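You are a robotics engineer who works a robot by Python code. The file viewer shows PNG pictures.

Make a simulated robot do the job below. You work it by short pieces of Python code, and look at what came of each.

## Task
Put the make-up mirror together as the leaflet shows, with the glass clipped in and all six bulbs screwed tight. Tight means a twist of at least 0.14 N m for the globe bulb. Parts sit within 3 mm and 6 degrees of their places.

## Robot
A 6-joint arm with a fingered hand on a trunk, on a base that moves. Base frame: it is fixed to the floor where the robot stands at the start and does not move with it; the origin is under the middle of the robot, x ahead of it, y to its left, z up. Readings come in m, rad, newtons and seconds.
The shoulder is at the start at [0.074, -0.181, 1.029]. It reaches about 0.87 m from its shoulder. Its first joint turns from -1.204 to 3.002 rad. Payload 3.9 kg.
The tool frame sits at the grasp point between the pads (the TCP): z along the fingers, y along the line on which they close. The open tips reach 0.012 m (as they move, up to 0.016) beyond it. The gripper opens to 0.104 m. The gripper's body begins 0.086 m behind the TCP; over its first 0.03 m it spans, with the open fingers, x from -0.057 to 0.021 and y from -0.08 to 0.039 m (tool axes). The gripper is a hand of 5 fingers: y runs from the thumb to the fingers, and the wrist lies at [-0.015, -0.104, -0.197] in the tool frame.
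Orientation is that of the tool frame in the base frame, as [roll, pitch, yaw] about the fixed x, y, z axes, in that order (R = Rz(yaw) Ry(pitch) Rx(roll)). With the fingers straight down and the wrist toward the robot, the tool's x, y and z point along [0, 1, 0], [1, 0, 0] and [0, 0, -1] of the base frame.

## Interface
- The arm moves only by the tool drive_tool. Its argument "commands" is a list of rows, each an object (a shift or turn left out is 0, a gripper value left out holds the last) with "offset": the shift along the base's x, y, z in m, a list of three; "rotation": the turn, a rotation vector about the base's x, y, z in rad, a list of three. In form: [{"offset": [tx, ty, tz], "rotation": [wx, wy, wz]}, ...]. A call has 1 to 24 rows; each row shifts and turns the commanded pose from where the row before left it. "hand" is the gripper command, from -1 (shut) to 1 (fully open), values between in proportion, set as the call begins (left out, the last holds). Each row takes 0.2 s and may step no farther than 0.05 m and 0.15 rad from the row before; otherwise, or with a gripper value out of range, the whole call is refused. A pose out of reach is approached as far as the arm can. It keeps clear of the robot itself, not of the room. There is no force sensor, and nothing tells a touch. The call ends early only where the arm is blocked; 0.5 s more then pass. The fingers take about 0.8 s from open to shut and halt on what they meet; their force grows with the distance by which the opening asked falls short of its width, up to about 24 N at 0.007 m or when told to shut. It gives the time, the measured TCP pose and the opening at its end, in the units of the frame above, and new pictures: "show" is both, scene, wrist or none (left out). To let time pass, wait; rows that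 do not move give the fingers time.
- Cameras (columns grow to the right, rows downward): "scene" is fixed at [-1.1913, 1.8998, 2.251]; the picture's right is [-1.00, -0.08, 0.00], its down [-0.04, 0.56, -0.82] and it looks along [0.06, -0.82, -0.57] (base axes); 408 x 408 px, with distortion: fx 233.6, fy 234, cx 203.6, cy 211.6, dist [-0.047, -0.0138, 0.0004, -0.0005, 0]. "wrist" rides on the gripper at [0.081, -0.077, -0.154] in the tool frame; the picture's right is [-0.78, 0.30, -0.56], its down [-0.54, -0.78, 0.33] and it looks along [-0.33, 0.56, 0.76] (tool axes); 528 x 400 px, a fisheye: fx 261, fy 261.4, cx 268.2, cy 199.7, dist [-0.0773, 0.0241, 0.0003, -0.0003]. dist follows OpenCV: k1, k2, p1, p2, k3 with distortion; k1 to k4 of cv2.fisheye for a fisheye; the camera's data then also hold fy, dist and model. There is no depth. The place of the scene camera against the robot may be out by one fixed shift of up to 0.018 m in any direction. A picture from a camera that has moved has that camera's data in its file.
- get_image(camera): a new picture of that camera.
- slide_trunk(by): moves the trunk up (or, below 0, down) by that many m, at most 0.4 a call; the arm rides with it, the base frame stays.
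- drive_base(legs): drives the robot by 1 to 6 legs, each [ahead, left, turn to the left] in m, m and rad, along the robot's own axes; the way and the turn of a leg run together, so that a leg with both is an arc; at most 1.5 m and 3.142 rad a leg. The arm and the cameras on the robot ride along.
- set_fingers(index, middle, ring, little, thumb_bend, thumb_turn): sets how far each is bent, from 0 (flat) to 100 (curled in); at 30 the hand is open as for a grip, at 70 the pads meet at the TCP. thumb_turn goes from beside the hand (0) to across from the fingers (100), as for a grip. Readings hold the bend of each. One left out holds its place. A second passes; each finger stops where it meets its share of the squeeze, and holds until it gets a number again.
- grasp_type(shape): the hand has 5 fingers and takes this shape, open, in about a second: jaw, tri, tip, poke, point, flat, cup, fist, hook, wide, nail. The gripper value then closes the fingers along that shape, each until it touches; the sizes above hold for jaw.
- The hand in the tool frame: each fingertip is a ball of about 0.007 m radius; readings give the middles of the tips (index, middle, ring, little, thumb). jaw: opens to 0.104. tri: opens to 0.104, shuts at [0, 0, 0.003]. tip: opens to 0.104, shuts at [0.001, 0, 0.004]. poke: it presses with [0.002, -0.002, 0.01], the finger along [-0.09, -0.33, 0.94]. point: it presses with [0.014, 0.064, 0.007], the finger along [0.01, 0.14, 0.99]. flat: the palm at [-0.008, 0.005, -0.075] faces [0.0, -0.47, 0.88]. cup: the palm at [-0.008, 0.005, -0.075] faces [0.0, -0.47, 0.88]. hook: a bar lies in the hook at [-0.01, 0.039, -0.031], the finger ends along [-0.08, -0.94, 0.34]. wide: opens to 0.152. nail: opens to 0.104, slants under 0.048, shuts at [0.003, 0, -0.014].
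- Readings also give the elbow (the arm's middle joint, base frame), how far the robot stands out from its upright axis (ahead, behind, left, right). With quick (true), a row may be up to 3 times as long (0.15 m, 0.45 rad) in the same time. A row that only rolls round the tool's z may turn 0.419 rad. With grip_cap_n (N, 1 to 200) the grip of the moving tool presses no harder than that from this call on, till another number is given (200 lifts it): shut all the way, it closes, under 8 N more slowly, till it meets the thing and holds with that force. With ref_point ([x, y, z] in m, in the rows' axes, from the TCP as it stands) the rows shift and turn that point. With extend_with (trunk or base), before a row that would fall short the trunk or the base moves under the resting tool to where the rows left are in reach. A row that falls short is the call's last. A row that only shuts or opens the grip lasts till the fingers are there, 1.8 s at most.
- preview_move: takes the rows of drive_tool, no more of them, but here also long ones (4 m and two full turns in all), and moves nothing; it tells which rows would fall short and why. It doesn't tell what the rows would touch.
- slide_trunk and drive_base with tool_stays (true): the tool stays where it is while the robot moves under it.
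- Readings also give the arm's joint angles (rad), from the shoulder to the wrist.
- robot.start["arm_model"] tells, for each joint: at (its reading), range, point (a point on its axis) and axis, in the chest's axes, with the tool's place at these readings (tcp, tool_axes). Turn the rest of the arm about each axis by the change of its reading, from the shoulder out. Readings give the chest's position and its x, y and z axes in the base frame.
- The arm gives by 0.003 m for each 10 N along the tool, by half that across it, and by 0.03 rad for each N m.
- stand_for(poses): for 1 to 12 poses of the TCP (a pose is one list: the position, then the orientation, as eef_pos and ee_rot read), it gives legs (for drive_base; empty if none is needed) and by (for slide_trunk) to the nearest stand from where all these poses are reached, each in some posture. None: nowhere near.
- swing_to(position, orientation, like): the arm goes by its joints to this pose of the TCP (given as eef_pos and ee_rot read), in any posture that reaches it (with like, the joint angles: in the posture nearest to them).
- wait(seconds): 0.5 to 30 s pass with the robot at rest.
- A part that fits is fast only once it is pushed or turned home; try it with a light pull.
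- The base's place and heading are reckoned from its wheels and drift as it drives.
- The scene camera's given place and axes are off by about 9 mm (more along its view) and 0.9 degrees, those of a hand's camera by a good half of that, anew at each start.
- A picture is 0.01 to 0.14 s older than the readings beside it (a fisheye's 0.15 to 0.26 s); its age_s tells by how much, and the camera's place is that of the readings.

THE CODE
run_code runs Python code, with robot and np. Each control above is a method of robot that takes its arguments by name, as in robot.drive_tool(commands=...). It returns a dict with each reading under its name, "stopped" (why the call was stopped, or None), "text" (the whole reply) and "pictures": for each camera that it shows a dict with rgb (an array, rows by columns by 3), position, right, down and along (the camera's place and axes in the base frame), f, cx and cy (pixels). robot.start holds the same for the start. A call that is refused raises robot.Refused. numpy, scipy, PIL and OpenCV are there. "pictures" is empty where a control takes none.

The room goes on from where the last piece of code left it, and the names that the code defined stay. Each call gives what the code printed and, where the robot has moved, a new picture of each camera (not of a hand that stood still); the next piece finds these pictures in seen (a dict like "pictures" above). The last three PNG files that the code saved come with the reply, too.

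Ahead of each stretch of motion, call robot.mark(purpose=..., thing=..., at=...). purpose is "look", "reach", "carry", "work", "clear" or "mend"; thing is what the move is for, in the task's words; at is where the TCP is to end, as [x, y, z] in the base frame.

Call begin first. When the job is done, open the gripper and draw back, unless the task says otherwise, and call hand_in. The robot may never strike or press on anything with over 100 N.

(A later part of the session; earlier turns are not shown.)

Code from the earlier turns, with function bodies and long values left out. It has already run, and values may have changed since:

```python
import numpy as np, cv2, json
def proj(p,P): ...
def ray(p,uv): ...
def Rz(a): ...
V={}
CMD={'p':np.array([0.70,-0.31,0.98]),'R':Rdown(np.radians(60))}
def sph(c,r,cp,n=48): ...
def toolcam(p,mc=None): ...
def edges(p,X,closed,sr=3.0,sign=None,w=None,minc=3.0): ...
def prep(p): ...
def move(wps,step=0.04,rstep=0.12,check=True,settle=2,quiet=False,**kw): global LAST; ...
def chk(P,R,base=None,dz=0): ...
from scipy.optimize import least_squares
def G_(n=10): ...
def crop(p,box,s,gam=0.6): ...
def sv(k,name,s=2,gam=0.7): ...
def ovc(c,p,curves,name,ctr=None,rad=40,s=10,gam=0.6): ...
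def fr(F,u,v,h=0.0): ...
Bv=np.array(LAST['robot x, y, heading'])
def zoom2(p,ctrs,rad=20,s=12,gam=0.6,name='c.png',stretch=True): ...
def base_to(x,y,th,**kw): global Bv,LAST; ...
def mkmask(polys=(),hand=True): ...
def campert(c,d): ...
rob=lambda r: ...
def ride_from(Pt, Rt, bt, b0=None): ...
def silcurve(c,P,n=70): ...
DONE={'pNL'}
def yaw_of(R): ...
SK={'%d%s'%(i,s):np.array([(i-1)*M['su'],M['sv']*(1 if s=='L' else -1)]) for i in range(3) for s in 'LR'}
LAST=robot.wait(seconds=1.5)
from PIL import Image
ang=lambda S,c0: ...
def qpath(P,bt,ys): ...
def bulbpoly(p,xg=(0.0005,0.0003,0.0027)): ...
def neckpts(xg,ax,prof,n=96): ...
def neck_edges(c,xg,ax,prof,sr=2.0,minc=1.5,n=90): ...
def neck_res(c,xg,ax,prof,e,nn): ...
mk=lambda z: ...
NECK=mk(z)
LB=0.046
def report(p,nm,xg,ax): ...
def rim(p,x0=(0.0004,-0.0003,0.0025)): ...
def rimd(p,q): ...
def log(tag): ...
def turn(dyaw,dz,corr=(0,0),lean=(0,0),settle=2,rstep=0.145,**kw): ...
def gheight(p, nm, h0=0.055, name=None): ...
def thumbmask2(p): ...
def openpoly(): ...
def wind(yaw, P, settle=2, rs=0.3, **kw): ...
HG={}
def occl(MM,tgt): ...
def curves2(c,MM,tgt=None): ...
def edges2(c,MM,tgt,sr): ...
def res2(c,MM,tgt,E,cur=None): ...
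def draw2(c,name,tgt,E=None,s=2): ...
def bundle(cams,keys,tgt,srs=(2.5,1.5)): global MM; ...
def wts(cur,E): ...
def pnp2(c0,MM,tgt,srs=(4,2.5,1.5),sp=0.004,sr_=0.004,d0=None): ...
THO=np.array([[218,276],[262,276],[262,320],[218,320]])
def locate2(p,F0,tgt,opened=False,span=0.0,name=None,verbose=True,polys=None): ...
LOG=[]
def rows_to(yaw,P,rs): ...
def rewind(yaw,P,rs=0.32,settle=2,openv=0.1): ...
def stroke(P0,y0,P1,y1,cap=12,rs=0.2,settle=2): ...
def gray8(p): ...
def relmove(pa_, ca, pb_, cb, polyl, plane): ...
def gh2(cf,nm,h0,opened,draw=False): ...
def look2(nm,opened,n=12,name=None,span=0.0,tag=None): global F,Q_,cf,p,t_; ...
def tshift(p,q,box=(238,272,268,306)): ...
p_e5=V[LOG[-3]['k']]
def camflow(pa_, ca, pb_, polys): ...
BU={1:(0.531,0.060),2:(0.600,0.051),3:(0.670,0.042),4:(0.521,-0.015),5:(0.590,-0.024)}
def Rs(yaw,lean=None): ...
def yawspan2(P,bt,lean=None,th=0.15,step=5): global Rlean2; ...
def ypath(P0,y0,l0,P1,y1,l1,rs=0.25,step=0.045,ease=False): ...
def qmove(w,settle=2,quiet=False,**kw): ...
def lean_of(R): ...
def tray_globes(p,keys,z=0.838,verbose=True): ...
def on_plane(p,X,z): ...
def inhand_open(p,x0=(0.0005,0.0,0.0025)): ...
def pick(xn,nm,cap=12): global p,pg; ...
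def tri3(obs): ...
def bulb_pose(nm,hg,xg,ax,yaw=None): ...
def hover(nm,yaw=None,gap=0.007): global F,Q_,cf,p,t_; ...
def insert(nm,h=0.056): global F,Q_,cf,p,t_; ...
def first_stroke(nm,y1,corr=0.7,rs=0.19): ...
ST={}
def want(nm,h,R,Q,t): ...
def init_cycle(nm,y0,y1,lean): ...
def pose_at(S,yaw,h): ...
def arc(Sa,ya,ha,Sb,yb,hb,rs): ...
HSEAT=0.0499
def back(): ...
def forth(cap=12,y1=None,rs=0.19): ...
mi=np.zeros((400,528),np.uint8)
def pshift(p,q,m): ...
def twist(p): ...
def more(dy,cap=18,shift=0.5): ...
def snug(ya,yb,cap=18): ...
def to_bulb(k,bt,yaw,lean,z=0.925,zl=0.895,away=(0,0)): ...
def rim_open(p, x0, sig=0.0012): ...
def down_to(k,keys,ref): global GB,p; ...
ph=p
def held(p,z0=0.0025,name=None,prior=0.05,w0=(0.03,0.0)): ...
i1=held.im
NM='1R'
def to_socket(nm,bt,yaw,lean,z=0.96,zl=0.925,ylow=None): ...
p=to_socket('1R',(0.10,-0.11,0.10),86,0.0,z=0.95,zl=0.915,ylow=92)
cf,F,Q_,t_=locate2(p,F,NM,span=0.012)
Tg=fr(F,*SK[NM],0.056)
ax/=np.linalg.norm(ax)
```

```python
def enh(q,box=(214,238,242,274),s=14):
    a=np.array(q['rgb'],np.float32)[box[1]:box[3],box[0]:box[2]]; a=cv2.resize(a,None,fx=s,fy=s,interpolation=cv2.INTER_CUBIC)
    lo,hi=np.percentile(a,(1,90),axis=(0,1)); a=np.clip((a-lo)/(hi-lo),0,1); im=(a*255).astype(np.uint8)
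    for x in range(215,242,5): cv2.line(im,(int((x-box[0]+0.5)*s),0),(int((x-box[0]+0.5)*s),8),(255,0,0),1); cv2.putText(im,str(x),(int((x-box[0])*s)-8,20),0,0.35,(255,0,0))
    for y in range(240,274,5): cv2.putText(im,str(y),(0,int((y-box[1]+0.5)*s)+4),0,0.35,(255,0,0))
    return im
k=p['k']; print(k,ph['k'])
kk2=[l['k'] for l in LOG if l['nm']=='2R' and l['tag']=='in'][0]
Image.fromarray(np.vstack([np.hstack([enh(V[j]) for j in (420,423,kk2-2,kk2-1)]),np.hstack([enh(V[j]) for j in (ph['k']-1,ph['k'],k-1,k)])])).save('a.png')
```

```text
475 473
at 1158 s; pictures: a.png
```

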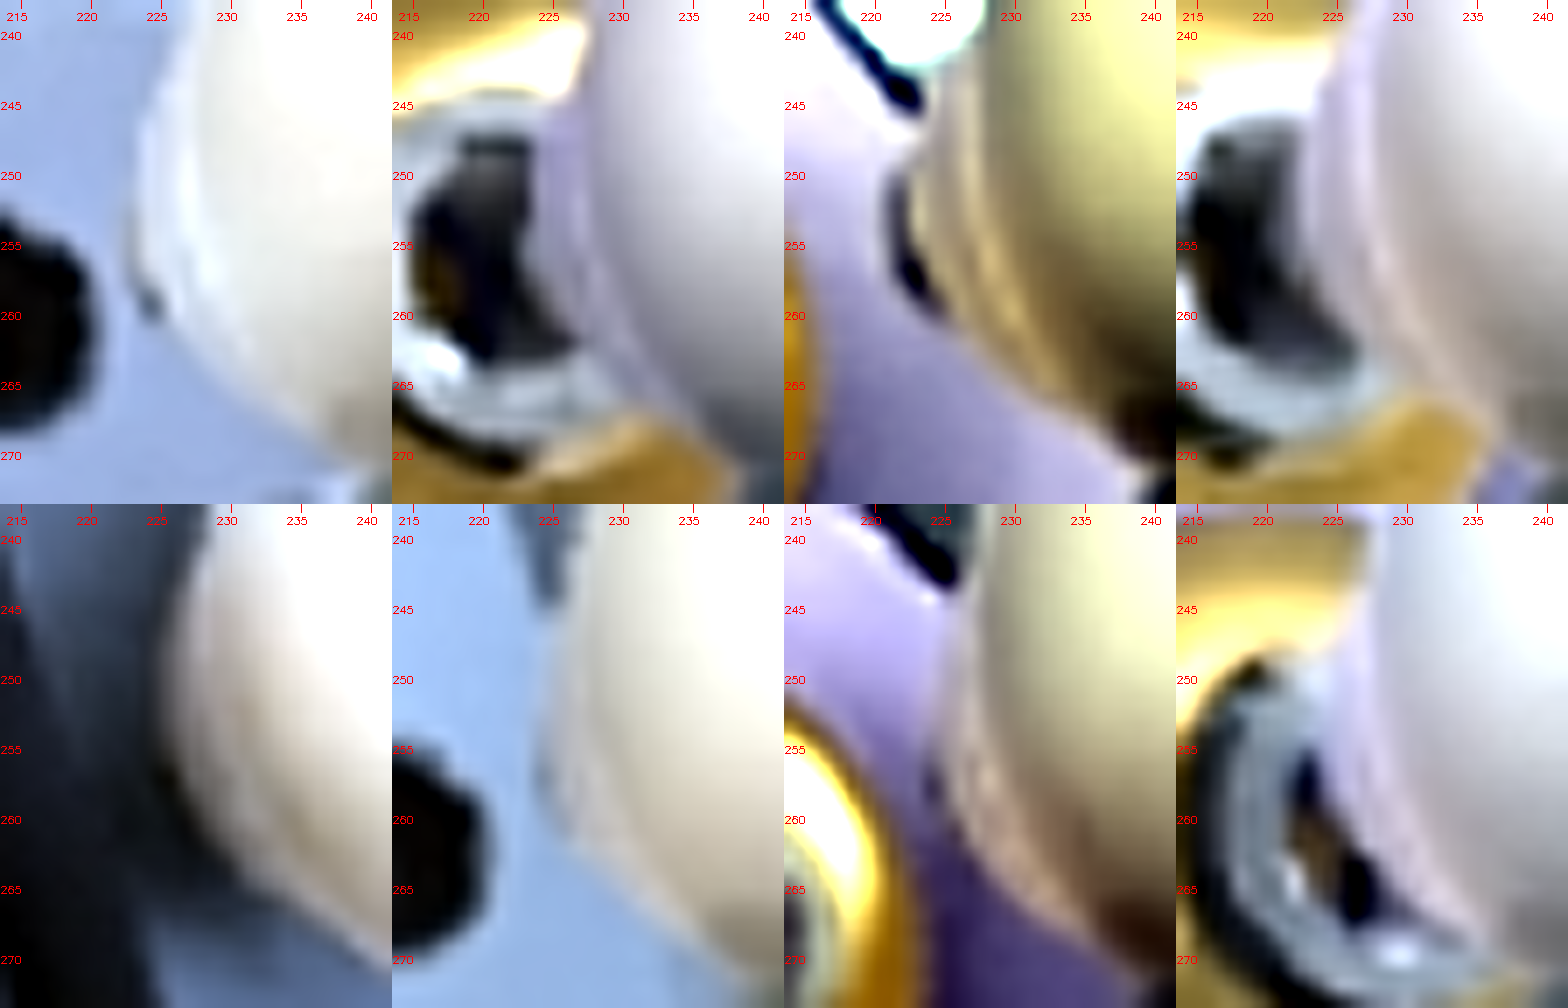

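```python
xg=np.array([0.0004,-0.0002,0.0025]); ax=np.array([0.012,-0.007,1.]); ax/=np.linalg.norm(ax)
report(p,NM,xg,ax); insert(NM)
```

```text
globe-socket [-2.12 -0.74] h 70.46 | tip [-3.34 -0.88] h 24.5 | lean mrad [-27.  -3.]
t 1159.2 pos [ 0.6073 -0.4969  0.866 ] err [0.5 3.7 1. ] rot [ 5.9  4.6 10.9] gap 0.0343 q [ 0.74  0.6   0.76  1.04 -1.84 -1.94]
loc med 0.15 322 352 F [ 0.6246 -0.3895  0.8052] -9.34 tilt [-5.5  7.7] TCP-socket [ 0.94  0.52 59.81]
    in globe h 58.58 side -0.01 r 22.16 med 0.13 54
globe-socket [0.63 0.25] h 57.31 | tip [0.46 0.41] h 11.3 | lean mrad [-4.  4.]
rim change px [(-123, 1.0), (-118, 0.75), (-113, 1.0), (-108, 0.5), (-103, 0.87), (-98, 0.37), (-93, 0.87), (-88, 1.0), (-83, 0.12), (-78, 0.75), (-73, 1.37), (-68, 1.37), (-58, 0.87), (-53, 0.87), (-48, 0.75), (-43, 0.75), (-33, -1.75)]
box origin 195 210 scale 10
at 1159 s; pictures: scene, wrist, c.png
```

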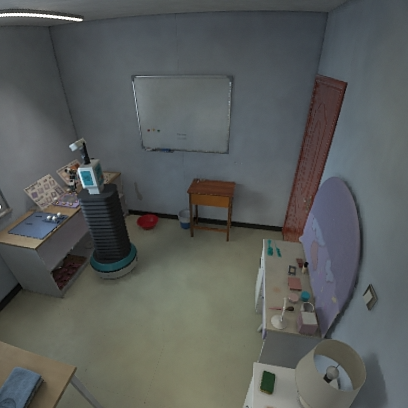

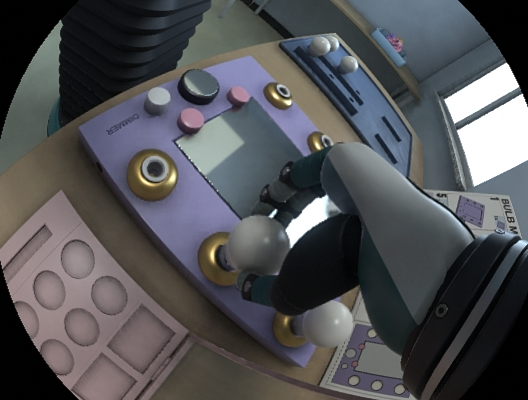

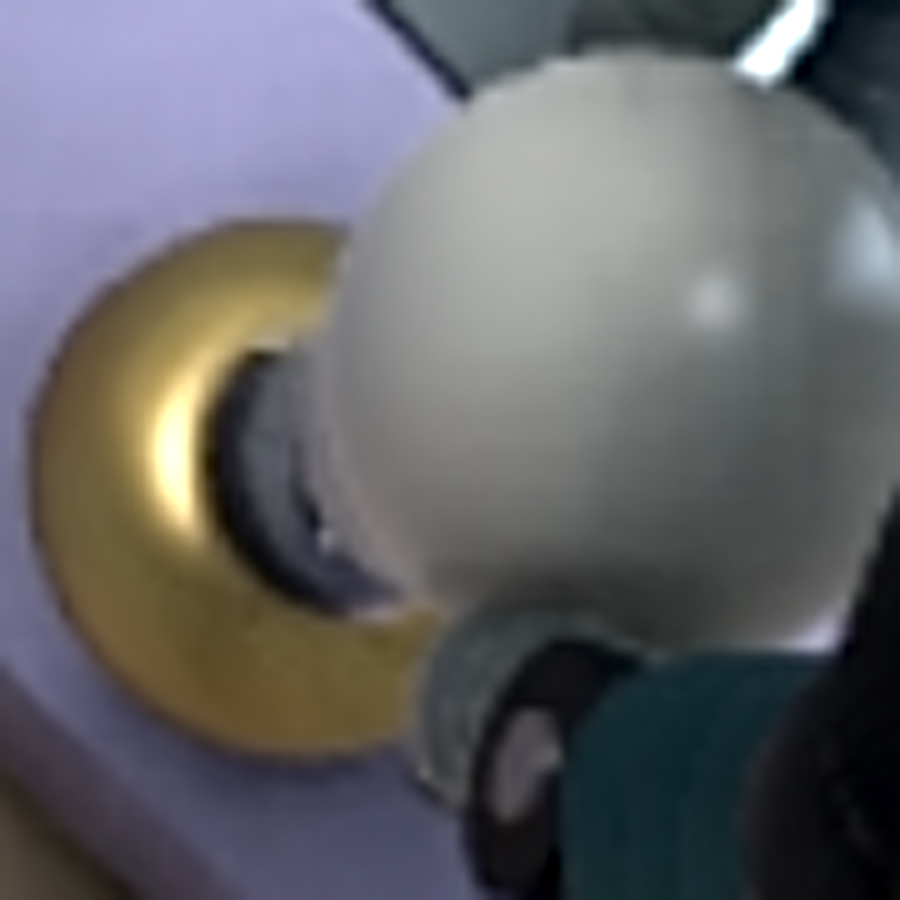

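```python
XS=np.array([0.0002,0.0,0.0022])
first_stroke(NM,-118); a=np.array(crop(p,(0,0,528,400),1,0.7))
assert 0.056<look2.h<0.0578
init_cycle(NM,98,-118,-0.02)
back(); forth(); sv(p['k'],'a.png')
```

```text
t 1163.7 pos [ 0.6048 -0.4979  0.8645] err [-0.8  3.1  0.5] rot [-7.9 -1.1  8.8] gap 0.0354 q [ 0.55  0.23  1.05 -0.41 -1.9   1.95]
loc med 0.13 146 162 F [ 0.6268 -0.3891  0.8052] -10.2 tilt [ -0.1 -10.7] TCP-socket [-1.18  0.16 58.74]
    end1 globe h 56.85 side -0.33 r 22.24 med 0.11 43
    thumb [ 0.88 -0.4   0.3 ]
socket in cmd [ 0.6059 -0.501   0.8612] [ 0.6068 -0.5013  0.8602]
loc med 0.16 309 349 F [ 0.6232 -0.3898  0.8054] -9.33 tilt [-3.1  7.8] TCP-socket [ 1.3   0.44 59.78]
    open2 globe h 56.46 side -0.17 r 22.03 med 0.11 66
loc med 0.15 142 161 F [ 0.624  -0.3882  0.8046] -9.24 tilt [-1.  -9.9] TCP-socket [ 0.98 -0.34 57.82]
    end2 globe h 54.79 side -0.62 r 22.19 med 0.19 47
    expected 54.96 thumb [ 0.89  0.   -0.5 ] tip x 0.0 t 1173.5
at 1174 s; pictures: scene, wrist, a.png
```

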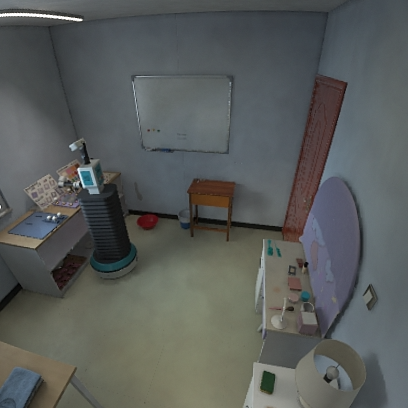

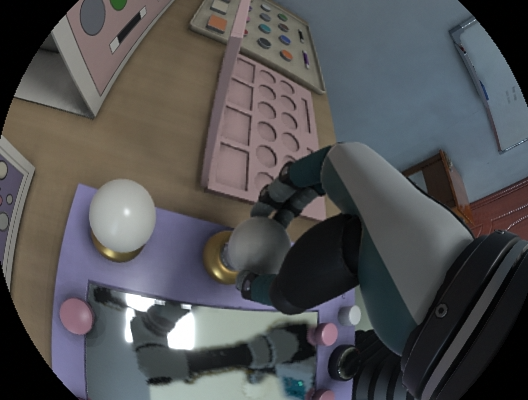

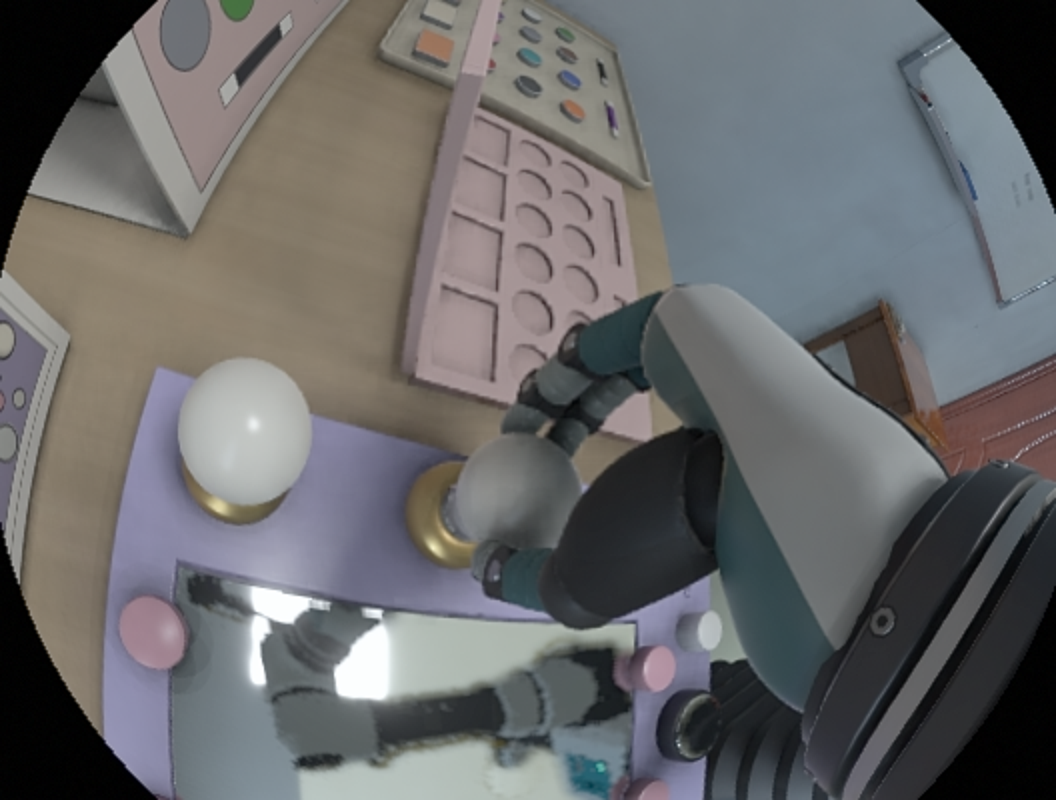

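```python
def cycles(n):
    for i in range(n):
        h0=ST['h']; back(); forth()
        d=(Q_.T@(CMD['p']-t_))[:2]-SK[ST['nm']]
        if np.linalg.norm(d)>0.003 or h0-ST['h']<0.0009: print('stop early'); break
cycles(3); twist(p); zoom2(p,[(250,245)],rad=60,s=6,gam=0.8)
```

```text
loc med 0.16 304 346 F [ 0.6219 -0.3889  0.8052] -9.26 tilt [-0.4  6.2] TCP-socket [ 1.55 -0.49 57.42]
    open3 globe h 54.95 side -0.28 r 21.95 med 0.12 65
loc med 0.13 139 160 F [ 0.6243 -0.3873  0.8046] -9.96 tilt [  1.4 -12.1] TCP-socket [ 1.29 -0.85 55.6 ]
    end3 globe h 53.3 side -0.48 r 22.24 med 0.11 43
    expected 53.22 thumb [ 0.88 -0.6   0.6 ] tip x 0.0006 t 1183.4
loc med 0.1 290 338 F [ 0.623  -0.3887  0.8043] -9.04 tilt [-4.2  3.9] TCP-socket [-0.85 -0.22 56.47]
    open4 globe h 53.28 side -0.36 r 21.95 med 0.12 64
loc med 0.16 144 162 F [ 0.6229 -0.3876  0.8043] -9.47 tilt [ 3.4 -6.7] TCP-socket [ 0.57 -0.06 54.19]
    end4 globe h 51.7 side -0.37 r 22.25 med 0.13 49
    expected 51.58 thumb [ 0.88 -0.1   0.5 ] tip x 0.0 t 1193.5
loc med 0.16 300 347 F [ 0.6221 -0.3892  0.8043] -9.25 tilt [1.8 5.9] TCP-socket [ 0.85  0.51 54.  ]
    open5 globe h 51.59 side -0.3 r 21.99 med 0.13 68
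loc med 0.16 142 159 F [ 0.623  -0.3866  0.8045] -9.85 tilt [  7.  -15.2] TCP-socket [ 0.68 -0.62 52.05]
    end5 globe h 49.97 side -0.44 r 22.28 med 0.13 52
    expected 49.92 thumb [0.88 2.9  2.8 ] tip x -0.0022 t 1204.1
    thumb dx -2.61 dy -0.84 ( 0.88 ) index px [0.96 0.1  1.4 ] tips x [ 8.7 -9.  -2.2]
box origin 190 185 scale 6
at 1204 s; pictures: scene, wrist, c.png
```

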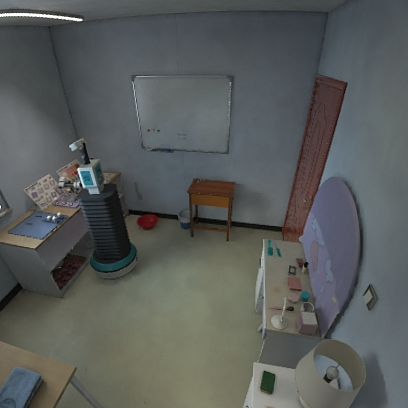

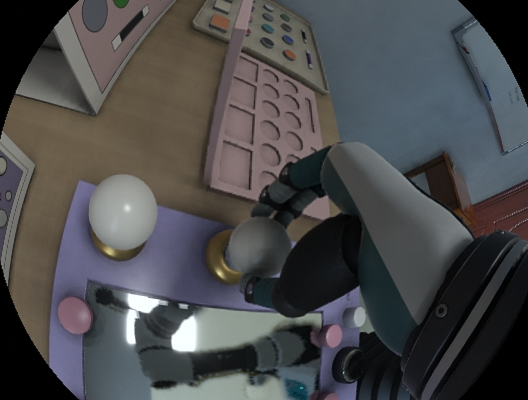

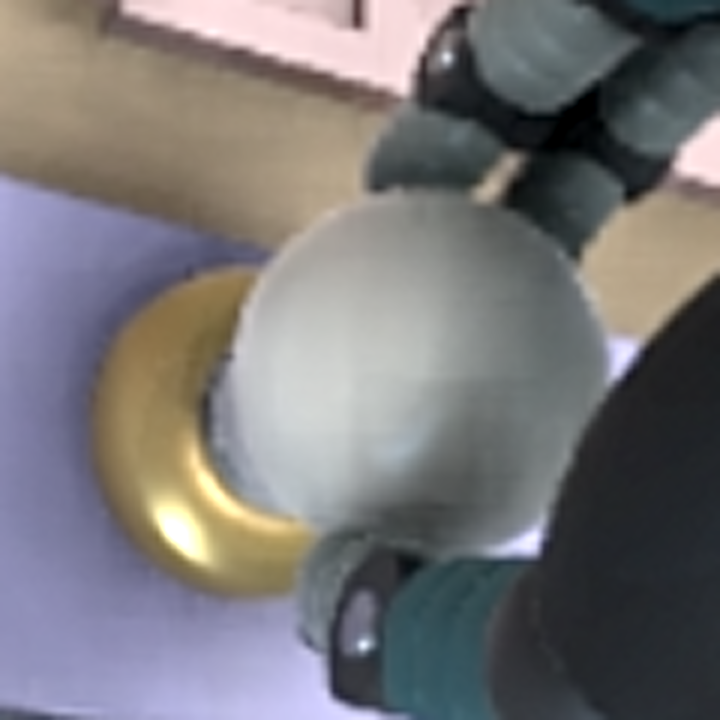

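```python
d=more(6,cap=18); zoom2(p,[(250,245)],rad=60,s=6,gam=0.8); ps=p
```

```text
t 1204.9 pos [ 0.605  -0.4981  0.8568] err [0.9 1.2 0.2] rot [-13.8  -1.6  15.6] gap 0.0341 q [ 0.59  0.23  0.96 -0.38 -1.9   2.04]
loc med 0.12 155 175 F [ 0.6242 -0.3869  0.8047] -10.06 tilt [  1.6 -11.1] TCP-socket [-0.35 -0.2  51.94]
    more globe h 49.99 side -0.25 r 22.3 med 0.12 47
    thumb dx -1.21 dy -0.47 ( 0.85 ) index px [ 0.94 -0.1   0.5 ] tips x [ 8.7 -8.1 -1.4]
box origin 190 185 scale 6
at 1205 s; pictures: scene, wrist, c.png
```

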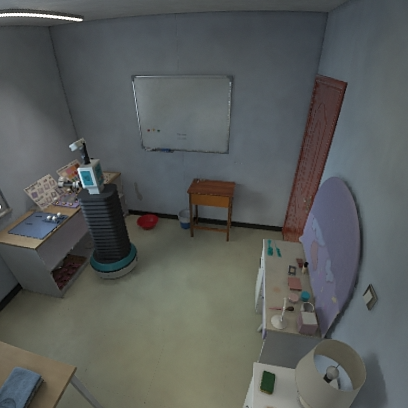

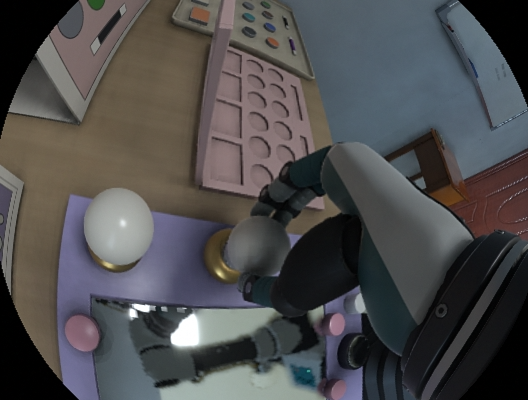

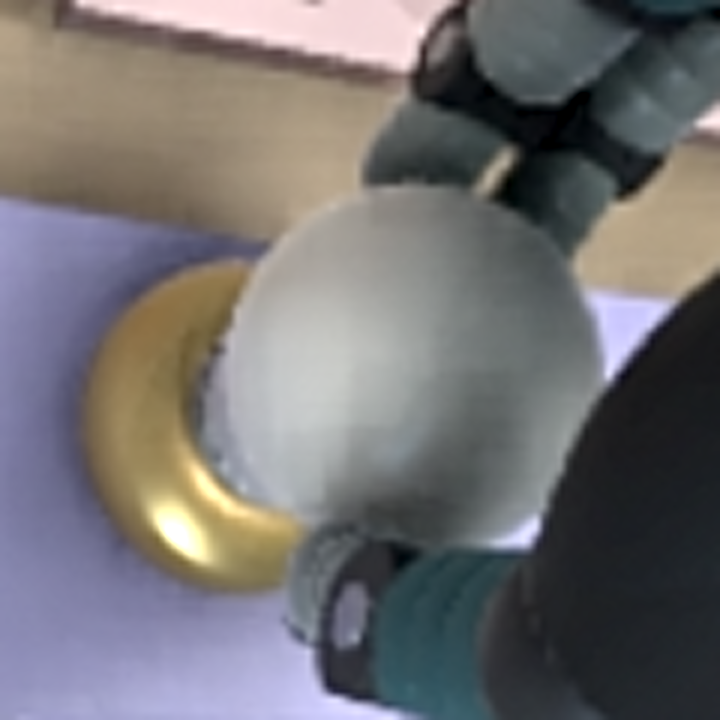

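```python
XSN=np.array([-0.0002,0.0,0.0024])
def snug2(ya,yb,cap=15,rs=0.07):
    global XS
    nm=ST['nm']; y=yaw_of(CMD['R']); y=y if y<ST['y0']+1 else y-360; h=HSEAT; xs=XS; XS=XSN; B=ST['B']
    move([(CMD['p'].copy(),CMD['R'].copy())]*2+arc(B,y,h,B,ya,h,0.14),rstep=0.149,hand=0.1,grip_cap_n=200,quiet=True,settle=2)
    look2(nm,True,tag='pre'); S_=Q_@np.r_[SK[nm],0.055]+t_; print('    off',np.round((S_-B)*1000,2)); assert np.linalg.norm(S_-B)<0.005
    S_=B+0.9*(S_-B); ST['B']=S_
    move([pose_at(S_,ya,h)],settle=3,check=False,hand=-1,grip_cap_n=cap,quiet=True)
    assert 0.028<LAST['finger_gap']<0.043,LAST['finger_gap']
    q=G_(10); d0=twist(q)
    move(arc(S_,ya,h,S_,yb,h,rs),settle=2); XS=xs
    look2(nm,False,tag='snug',n=20); d=twist(p); print('globe in tool',np.round(CMD['R'].T@(Q_@np.r_[SK[nm],look2.h]+t_-CMD['p'])*1000,2)); return d-d0
snug2(-94,-112); zoom2(p,[(250,245)],rad=60,s=6,gam=0.8); ps=p
```

```text
loc med 0.08 156 166 F [ 0.624  -0.3893  0.805 ] -9.1 tilt [-3.8 -4.9] TCP-socket [-1.73  1.88 51.77]
    pre globe h 49.95 side -0.38 r 22.29 med 0.12 73
    off [ 1.64 -2.16  0.52]
    thumb dx -0.05 dy -2.31 ( 0.95 ) index px [ 0.97 -0.4   1.8 ] tips x [ 9.1 -8.8 -0.4]
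t 1211.2 pos [ 0.6083 -0.4989  0.8579] err [2.4 2.6 0.7] rot [-6.8 -4.8 22. ] gap 0.0343 q [ 0.52  0.23  1.09 -0.42 -1.83  1.85]
loc med 0.1 123 148 F [ 0.6228 -0.3881  0.8053] -9.88 tilt [ 3.6 -8.5] TCP-socket [ 2.5  -0.68 51.93]
    snug globe h 49.44 side -0.56 r 22.12 med 0.16 49
    thumb dx -2.48 dy -0.1 ( 0.89 ) index px [ 0.91 -1.7   0.7 ] tips x [10.5 -7.6 -2.5]
globe in tool [-2.55 -0.15  2.52]
box origin 190 185 scale 6
at 1211 s; pictures: scene, wrist, c.png
```

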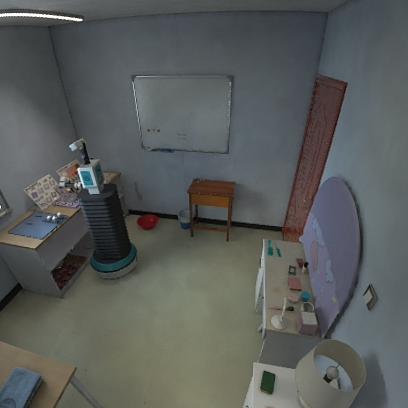

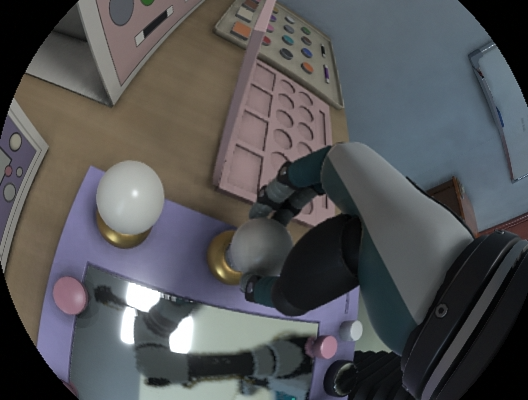

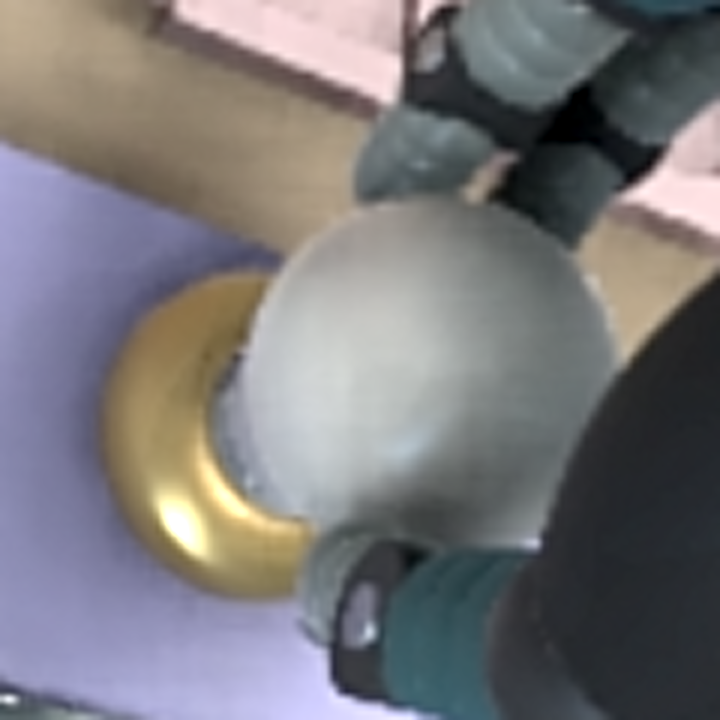

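```python
def autoflow(pa_,ca,pb_):
    # camera motion between two nearly equal views; depth from the desk plane, far where off the desk
    m=(~mkmask([bulbpoly(pa_),THO])).astype(np.uint8); m=cv2.erode(m,np.ones((17,17),np.uint8)); yy,xx=np.mgrid[:400,:528]; m[np.hypot(xx-268,yy-200)>250]=0
    gl=proj(ca,np.array([[u,v,0] for u,v in [(-0.12,-0.075),(0,-0.075),(0.12,-0.075),(0.12,0),(0.12,0.075),(0,0.075),(-0.12,0.075),(-0.12,0)]])); cv2.fillPoly(m,[gl.astype(np.int32)],0)
    a=cv2.goodFeaturesToTrack(gray8(pa_),300,0.02,5,mask=m*255); b,st,_=cv2.calcOpticalFlowPyrLK(gray8(pa_),gray8(pb_),a,None,winSize=(13,13),maxLevel=2)
    a=a[st[:,0]==1,0]; b=b[st[:,0]==1,0]; d=ray(ca,a); s=np.where(d[:,2]<-0.05,(-0.01-ca['position'][2])/np.minimum(d[:,2],-0.05),2.0); X=ca['position']+d*s[:,None]
    off=(X[:,0]<-0.21)|(X[:,1]<-0.9)|(X[:,1]>0.8); s[off]=1.6
    n_=np.array([-0.88,0,0.47]); sl=((np.array([0.2,0,-0.02])-ca['position'])@n_)/(d@n_); lf=(X[:,0]>0.2)&(sl>0)&(X[:,1]<0.35); s[lf]=sl[lf]; X=ca['position']+d*s[:,None]
    r=least_squares(lambda d: rob((proj(campert(ca,d),X)-b).ravel()/0.1),np.zeros(6),x_scale=0.001); d=r.x
    return d[:3]+np.cross(d[3:],np.r_[SK[NM],0.05]-ca['position']),d[3:]
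def let_go(ps):
    robot.mark(purpose='clear',thing='bulb',at=list(np.round(CMD['p']+[0,0,0.06],3)))
    move([],check=False,settle=3,hand=0.1,grip_cap_n=200)
    look2(NM,True,tag='rel',n=20); dt,dr=autoflow(p,cf,ps); print('held against free: TCP shift mm',np.round(dt*1000,2),'turn mrad',np.round(dr*1000,2),'-> N m',round(dr[2]/0.03,2))
let_go(ps); sv(p['k'],'a.png')
```

```text
t 1212.7 pos [ 0.6066 -0.4987  0.8568] err [ 0.7  2.8 -0.4] rot [-5.4 -1.1 12.1] gap 0.0575 q [ 0.52  0.23  1.08 -0.42 -1.84  1.86]
loc med 0.13 131 148 F [ 0.6238 -0.3889  0.8054] -9.37 tilt [ 1.  -7.1] TCP-socket [ 0.59 -0.17 51.78]
    rel globe h 49.32 side -0.45 r 22.2 med 0.13 65
held against free: TCP shift mm [ 2.07 -0.46  0.21] turn mrad [-1.53 -2.06  9.62] -> N m 0.32
at 1213 s; pictures: scene, wrist, a.png
```

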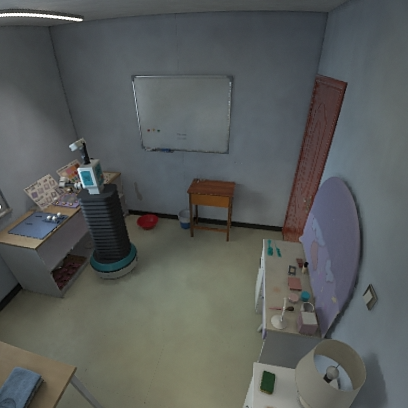

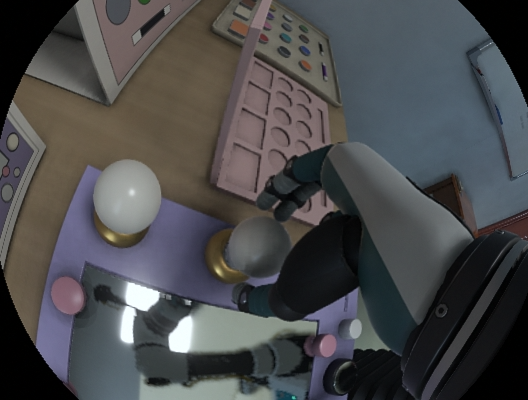

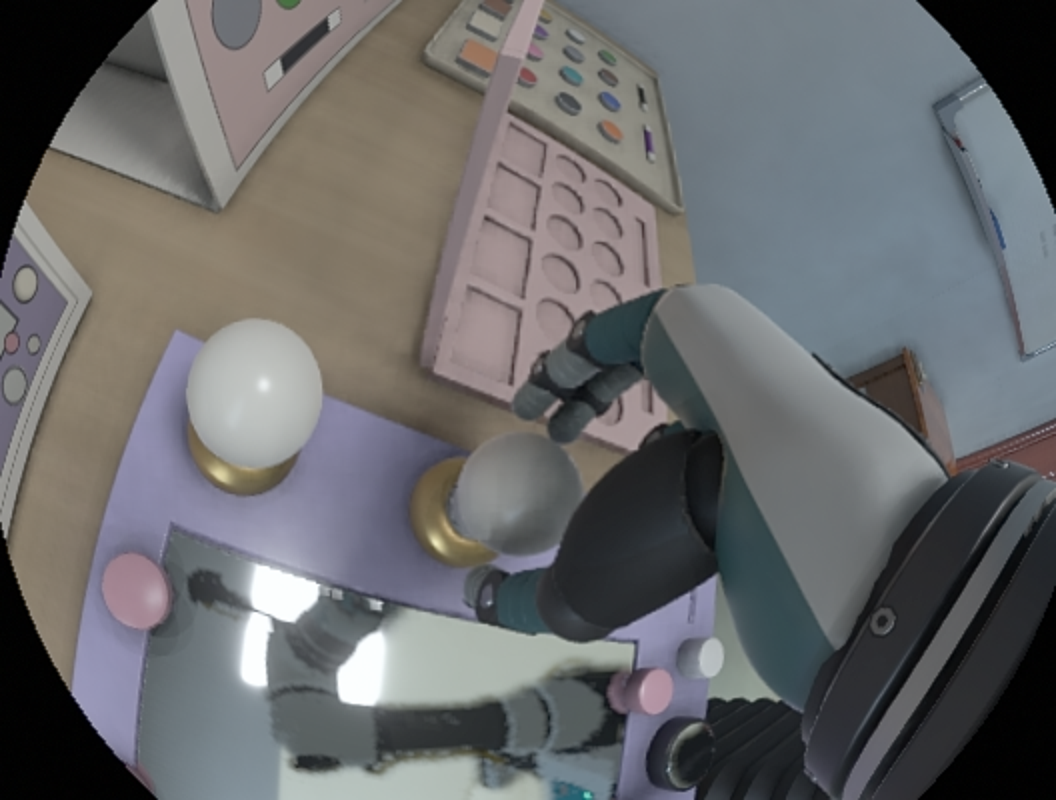

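```python
robot.mark(purpose='look',thing='bulb',at=list(np.round(CMD['p'],3)))
P0=CMD['p']+Q_@np.array([-0.0005,0,0]); seq=[]
move([(P0+[0,0,0.0045],None)],settle=1,quiet=True)
move([],check=False,settle=3,hand=-1,grip_cap_n=15,quiet=True); seq.append(('gripped',G_(15)))
move([(P0-[0,0,0.0045],None,0.003)],settle=2); seq.append(('pushed 15',G_(15)))
move([],check=False,settle=3,hand=-1,grip_cap_n=8); seq.append(('8',G_(15)))
move([],check=False,settle=3,hand=0.1,grip_cap_n=200)
look2(NM,True,tag='rel',n=20)
for nm_,q in seq:
    dt,dr=autoflow(p,cf,q); print(nm_,'cmd above final',round((q['cp'][2]-p['cp'][2])*1000,1),'TCP shift mm',np.round(dt*1000,2),'turn',np.round(dr*1000,1),'tips z',np.round(q['tips'][[0,1,4],2]*1000,1),'thumb',tshift(q,p_e5),'index',pshift(q,p_e5,mi>0))
Image.fromarray(np.hstack([np.array(crop(q,(205,180,305,310),4,0.6)) for _,q in seq+[(0,p)]])).save('a.png')
```

```text
t 1216.2 pos [ 0.6057 -0.4981  0.8595] err [0.3 3.3 6.8] rot [-9.3 -8.2 11.1] gap 0.0365 q [ 0.52  0.23  1.08 -0.42 -1.83  1.86]
t 1217.3 pos [ 0.605  -0.4982  0.8591] err [-0.4  3.2  6.4] rot [-9.3 -8.2 11.1] gap 0.0361 q [ 0.52  0.23  1.08 -0.42 -1.83  1.86]
t 1218.9 pos [ 0.605  -0.4973  0.8517] err [-0.4  4.1 -1. ] rot [-4.8 -2.4 13. ] gap 0.0566 q [ 0.52  0.22  1.07 -0.42 -1.83  1.87]
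loc med 0.17 123 148 F [ 0.6232 -0.3899  0.8055] -9.39 tilt [ 1.5 -6.5] TCP-socket [ 0.48  0.82 47.19]
    rel globe h 49.41 side -0.45 r 22.22 med 0.15 71
gripped cmd above final 9.0 TCP shift mm [ 0.25 -1.56  8.53] turn [0.1 1.7 0.3] tips z [3.5 4.4 2.8] thumb [0.91 0.1  0.8 ] index [0.97 0.7  0.8 ]
pushed 15 cmd above final 0.0 TCP shift mm [ 0.36 -1.41  7.02] turn [-2.5 -2.3 -1.9] tips z [4.7 3.9 2.8] thumb [0.92 0.5  0.6 ] index [0.97 0.5  0.  ]
8 cmd above final 0.0 TCP shift mm [ 0.21 -1.63  6.29] turn [-2.2 -3.3 -1.6] tips z [4.7 4.3 2.8] thumb [0.93 0.   1.1 ] index [ 0.98 -0.1   0.1 ]
at 1219 s; pictures: scene, wrist, a.png
```

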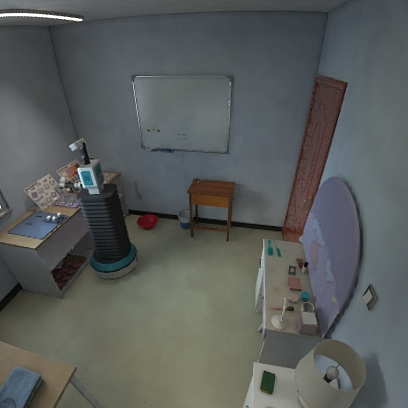

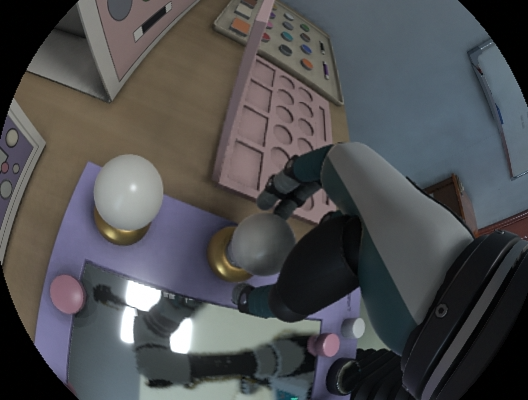

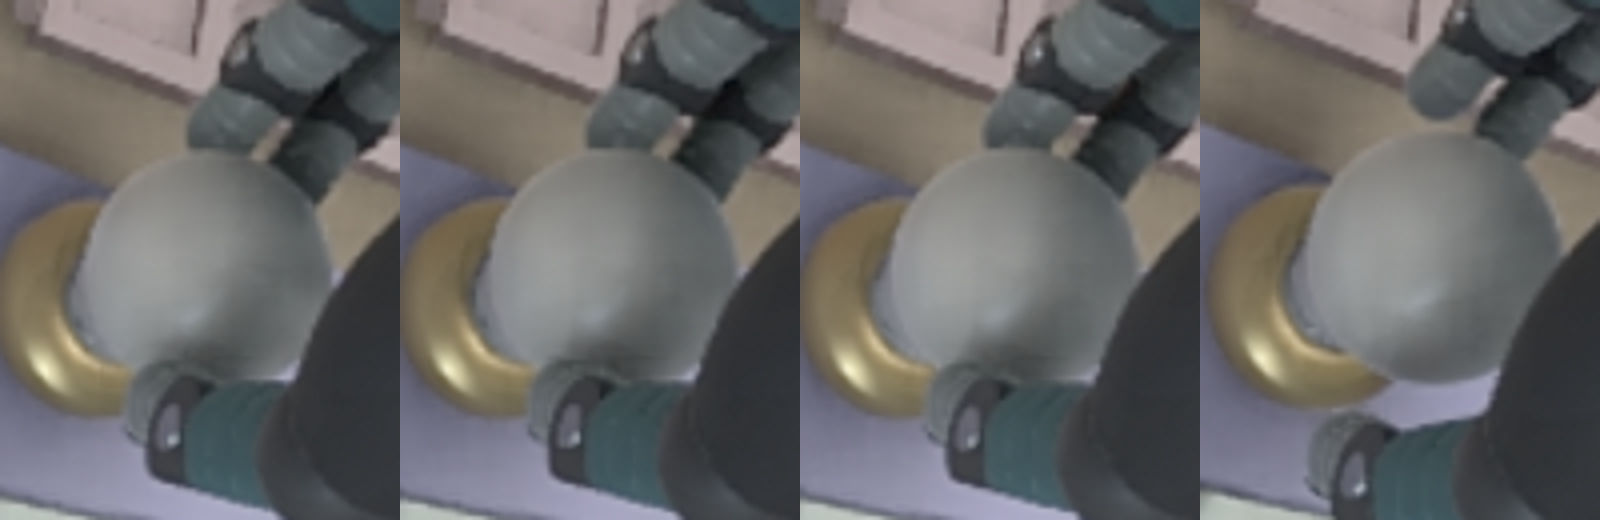

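```python
DONE.add('b1R'); HG['1R']=0.0498; F=np.array([0.6232,-0.3893,0.805,np.radians(-9.3)])
for nm,k,(bx,by) in [('1L',2,(0.04,-0.06)),('0R',4,(-0.02,-0.125)),('0L',1,(-0.06,-0.06))]:
    P=fr(F,*SK[nm],0.055); d=P[:2]-[bx,by]; b=np.arctan2(d[1],d[0])
    for rb in (0.72,0.75,0.78): print(nm,(bx,by,round(b+rb,2)),round(np.linalg.norm(d),3),yawspan2(P,(bx,by,b+rb),lean=-0.03))
    for h in (0.7,0.8,0.9): print('  pick',k,h,[(y,float(chk(np.r_[BU[k],0.838],Rs(y,-0.03),(bx,by,h))[0]),float(chk(np.r_[BU[k],0.93],Rs(y,-0.03),(bx,by,h))[0])) for y in (83,95,110,125)])
```

```text
1L (0.04, -0.06, np.float64(0.37)) 0.64 (215, -105, 110, 1.0)
1L (0.04, -0.06, np.float64(0.4)) 0.64 (215, -100, 115, 1.01)
1L (0.04, -0.06, np.float64(0.43)) 0.64 (215, -95, 120, 1.01)
  pick 2 0.7 [(83, 0.48, 0.49), (95, 0.52, 0.42), (110, 0.46, 0.29), (125, 0.32, 0.14)]
  pick 2 0.8 [(83, 0.6, 0.63), (95, 0.64, 0.56), (110, 0.54, 0.42), (125, 0.37, 0.24)]
  pick 2 0.9 [(83, 0.73, 0.56), (95, 0.77, 0.56), (110, 0.67, 0.6), (125, 0.47, 0.41)]
0R (-0.02, -0.125, np.float64(0.12)) 0.64 (215, -120, 95, 1.0)
0R (-0.02, -0.125, np.float64(0.15)) 0.64 (210, -110, 100, 1.01)
0R (-0.02, -0.125, np.float64(0.18)) 0.64 (215, -110, 105, 1.01)
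  pick 4 0.7 [(83, 0.45, 0.48), (95, 0.49, 0.41), (110, 0.45, 0.29), (125, 0.3, 0.14)]
  pick 4 0.8 [(83, 0.57, 0.58), (95, 0.61, 0.57), (110, 0.55, 0.43), (125, 0.38, 0.26)]
  pick 4 0.9 [(83, 0.7, 0.51), (95, 0.75, 0.54), (110, 0.69, 0.57), (125, 0.5, 0.45)]
0L (-0.06, -0.06, np.float64(0.4)) 0.638 (215, -100, 115, 1.0)
0L (-0.06, -0.06, np.float64(0.43)) 0.638 (215, -95, 120, 1.0)
0L (-0.06, -0.06, np.float64(0.46)) 0.638 (210, -90, 120, 1.01)
  pick 1 0.7 [(83, 0.51, 0.5), (95, 0.54, 0.42), (110, 0.48, 0.3), (125, 0.36, 0.16)]
  pick 1 0.8 [(83, 0.62, 0.61), (95, 0.65, 0.53), (110, 0.53, 0.38), (125, 0.37, 0.22)]
  pick 1 0.9 [(83, 0.74, 0.63), (95, 0.77, 0.63), (110, 0.62, 0.54), (125, 0.44, 0.33)]
at 1219 s; pictures: none, as the robot has not moved
```

```python
p=to_bulb(2,(0.04,-0.06,0.8),95,np.radians(-2),away=(0.1,0.6)); sv(p['k'],'a.png')
```

```text
margins 0.57 0.64 [ 0.608 -0.38   0.925] 56
least margin on the way 0.08
t 1221.9 pos [ 0.6086 -0.3752  0.9253] err [0.3 4.9 0.3] rot [10.4 -7.1 10.6] gap 0.0566 q [ 0.22  0.62  1.79  1.06 -1.44 -0.68]
t 1224.5 stopped None pos [0.6008 0.0451 0.9249] rot [ 3.13   0.033 -3.063] gap 0.0566 q [ 0.22  0.62  0.    1.79  1.06 -1.44 -0.68] bend [48.0, 48.0, 95.0, 97.0, 49.0, 100.0]
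base [0.0423, -0.0631, 0.793] [0.528, 0.326, 0.284, 0.459]
ridden cmd - reading [ 5.7 -1.7  0.1] [-11.4  -2.8  -0.7] None
t 1226.0 pos [0.5975 0.0541 0.8949] err [-5.7  2.6 -0.1] rot [11.3  3.9  0.7] gap 0.0566 q [ 0.22  0.55  1.72  1.   -1.41 -0.75]
at 1226 s; pictures: scene, wrist, a.png
```

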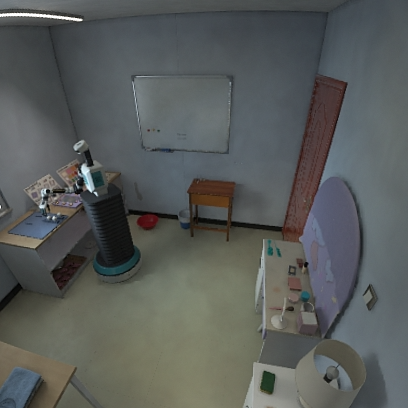

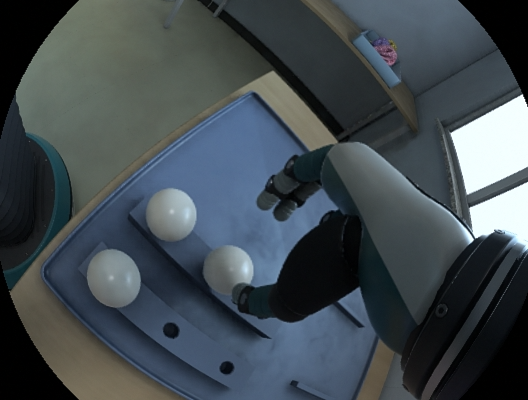

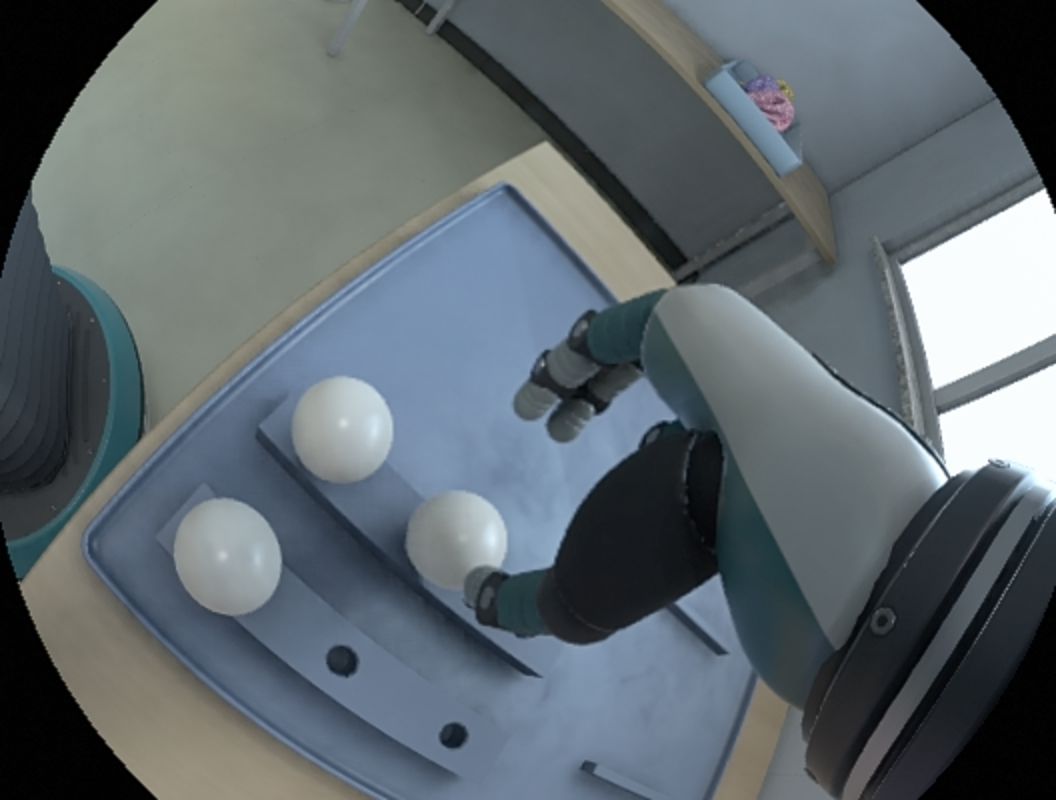

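```python
xn,x=down_to(2,[1,2,4],[1,4])
```

```text
1 [0.543  0.0544 0.8355] med 0.079 96
2 [0.612  0.0443 0.8363] med 0.122 45
4 [ 0.5321 -0.0201  0.8367] med 0.075 96
t 1227.7 pos [0.6058 0.0448 0.8398] err [-6.4  0.8  0.7] rot [11.3  3.9  0.7] gap 0.0566 q [ 0.22  0.5   1.56  0.99 -1.32 -0.89]
1 [0.5433 0.055  0.8344] med 0.07 72
4 [ 0.5323 -0.0197  0.8357] med 0.065 96
by neighbours [0.01 0.8  3.85]
globe in tool [-0.49  1.22  4.19] med 0.18 64
box origin 195 188 scale 6
at 1228 s; pictures: scene, wrist, c.png
```

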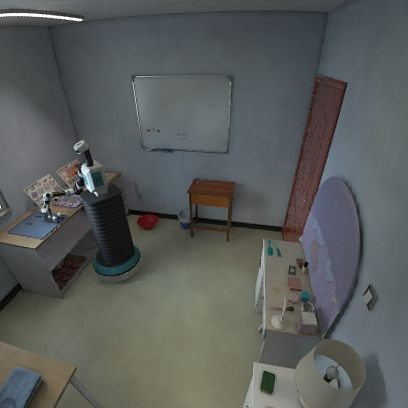

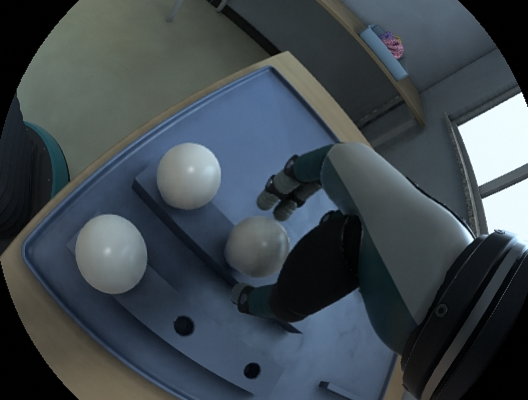

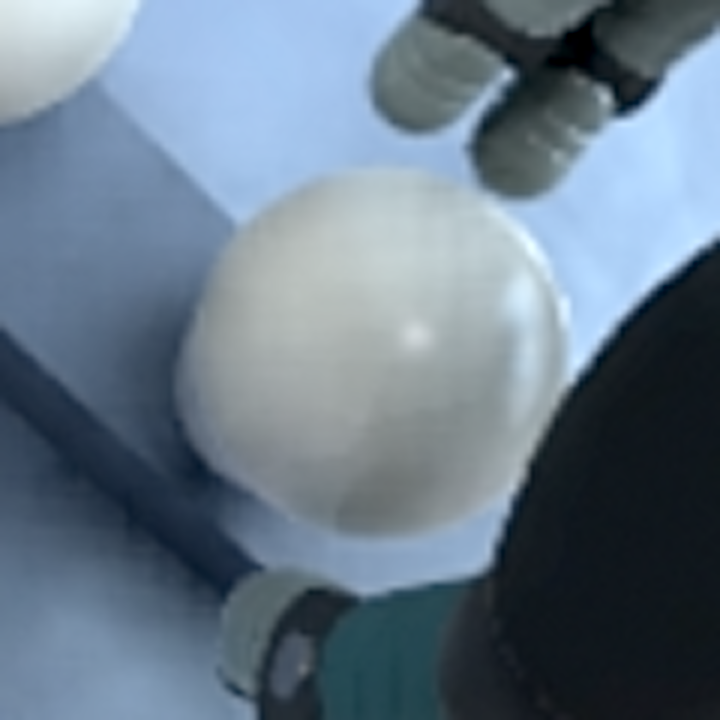

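```python
NM='1L'
pick(0.5*(x+xn),NM); ph=p
xh,ah=held(p); i1=held.im
assert abs(ah[0])<0.13 and abs(ah[1])<0.06
p=to_socket(NM,(0.04,-0.06,0.38),103,-float(ah[0]),z=0.95,zl=0.915,ylow=108); sv(p['k'],'a.png')
cf,F,Q_,t_=locate2(p,F,NM,span=0.012)
x2,a2=held(p); Image.fromarray(np.hstack([i1,held.im,enh(ph)[:484],enh(p)[:484]])).save('c.png')
Tg=fr(F,*SK[NM],0.056); print([(y,float(chk(Tg,Rs(y,-0.03))[0])) for y in (124,120,116,112,108,60,0,-60,-92,-96,-100,-104,-108,-112)])
```

```text
t 1230.4 pos [0.6066 0.0468 0.8389] err [-6.2  2.1  1.3] rot [11.3  3.9  0.7] gap 0.0363 q [ 0.22  0.5   1.55  0.98 -1.32 -0.9 ]
t 1232.0 pos [0.6078 0.0482 0.8897] err [-5.   3.5  2.1] rot [11.3  3.9  0.7] gap 0.036 q [ 0.23  0.56  1.68  1.02 -1.4  -0.78]
globe [0.54 0.42 2.51] 0.1 52 axis mrad [ 62. -20.] 29 med 0.07 tip [ 3.41 -0.48]
margins 0.18 0.31 [ 0.68  -0.021  0.95 ] 127 xmax 0.682
t 1233.7 pos [ 0.6765 -0.0193  0.9515] err [-4.   1.4  1.5] rot [ 5.5 12.   1.4] gap 0.036 q [ 0.59  0.7   1.25  1.29 -1.82 -1.45]
t 1235.6 stopped None pos [ 0.6359 -0.2809  0.9518] rot [ 3.129  0.056 -2.928] gap 0.036 q [ 0.59  0.7   0.    1.25  1.29 -1.82 -1.45] bend [56.0, 58.0, 100.0, 100.0, 55.0, 100.0]
base [0.0354, -0.0578, 0.367] [0.537, 0.314, 0.284, 0.578]
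ridden cmd - reading [-1.8 -2.  -1.8] [-10.9  -8.8  -0.4] None
t 1236.6 pos [ 0.6428 -0.2733  0.9152] err [1.3 4.  0.2] rot [ 9.4  8.6 -2.9] gap 0.036 q [ 0.68  0.61  1.04  1.15 -1.84 -1.66]
loc med 0.09 244 272 F [ 0.6204 -0.3942  0.806 ] -9.04 tilt [-13.5   7.6] TCP-socket [  4.07   4.65 108.97]
globe [0.76 0.2  2.63] 0.13 40 axis mrad [  27. -120.] 36 med 0.33 tip [ 2.02 -5.3 ]
[(124, -1.0), (120, -1.0), (116, -0.04), (112, 0.14), (108, 0.24), (60, 0.76), (0, 0.57), (-60, 0.39), (-92, 0.23), (-96, 0.21), (-100, 0.19), (-104, 0.17), (-108, 0.16), (-112, 0.14)]
at 1237 s; pictures: scene, wrist, a.png, c.png
```

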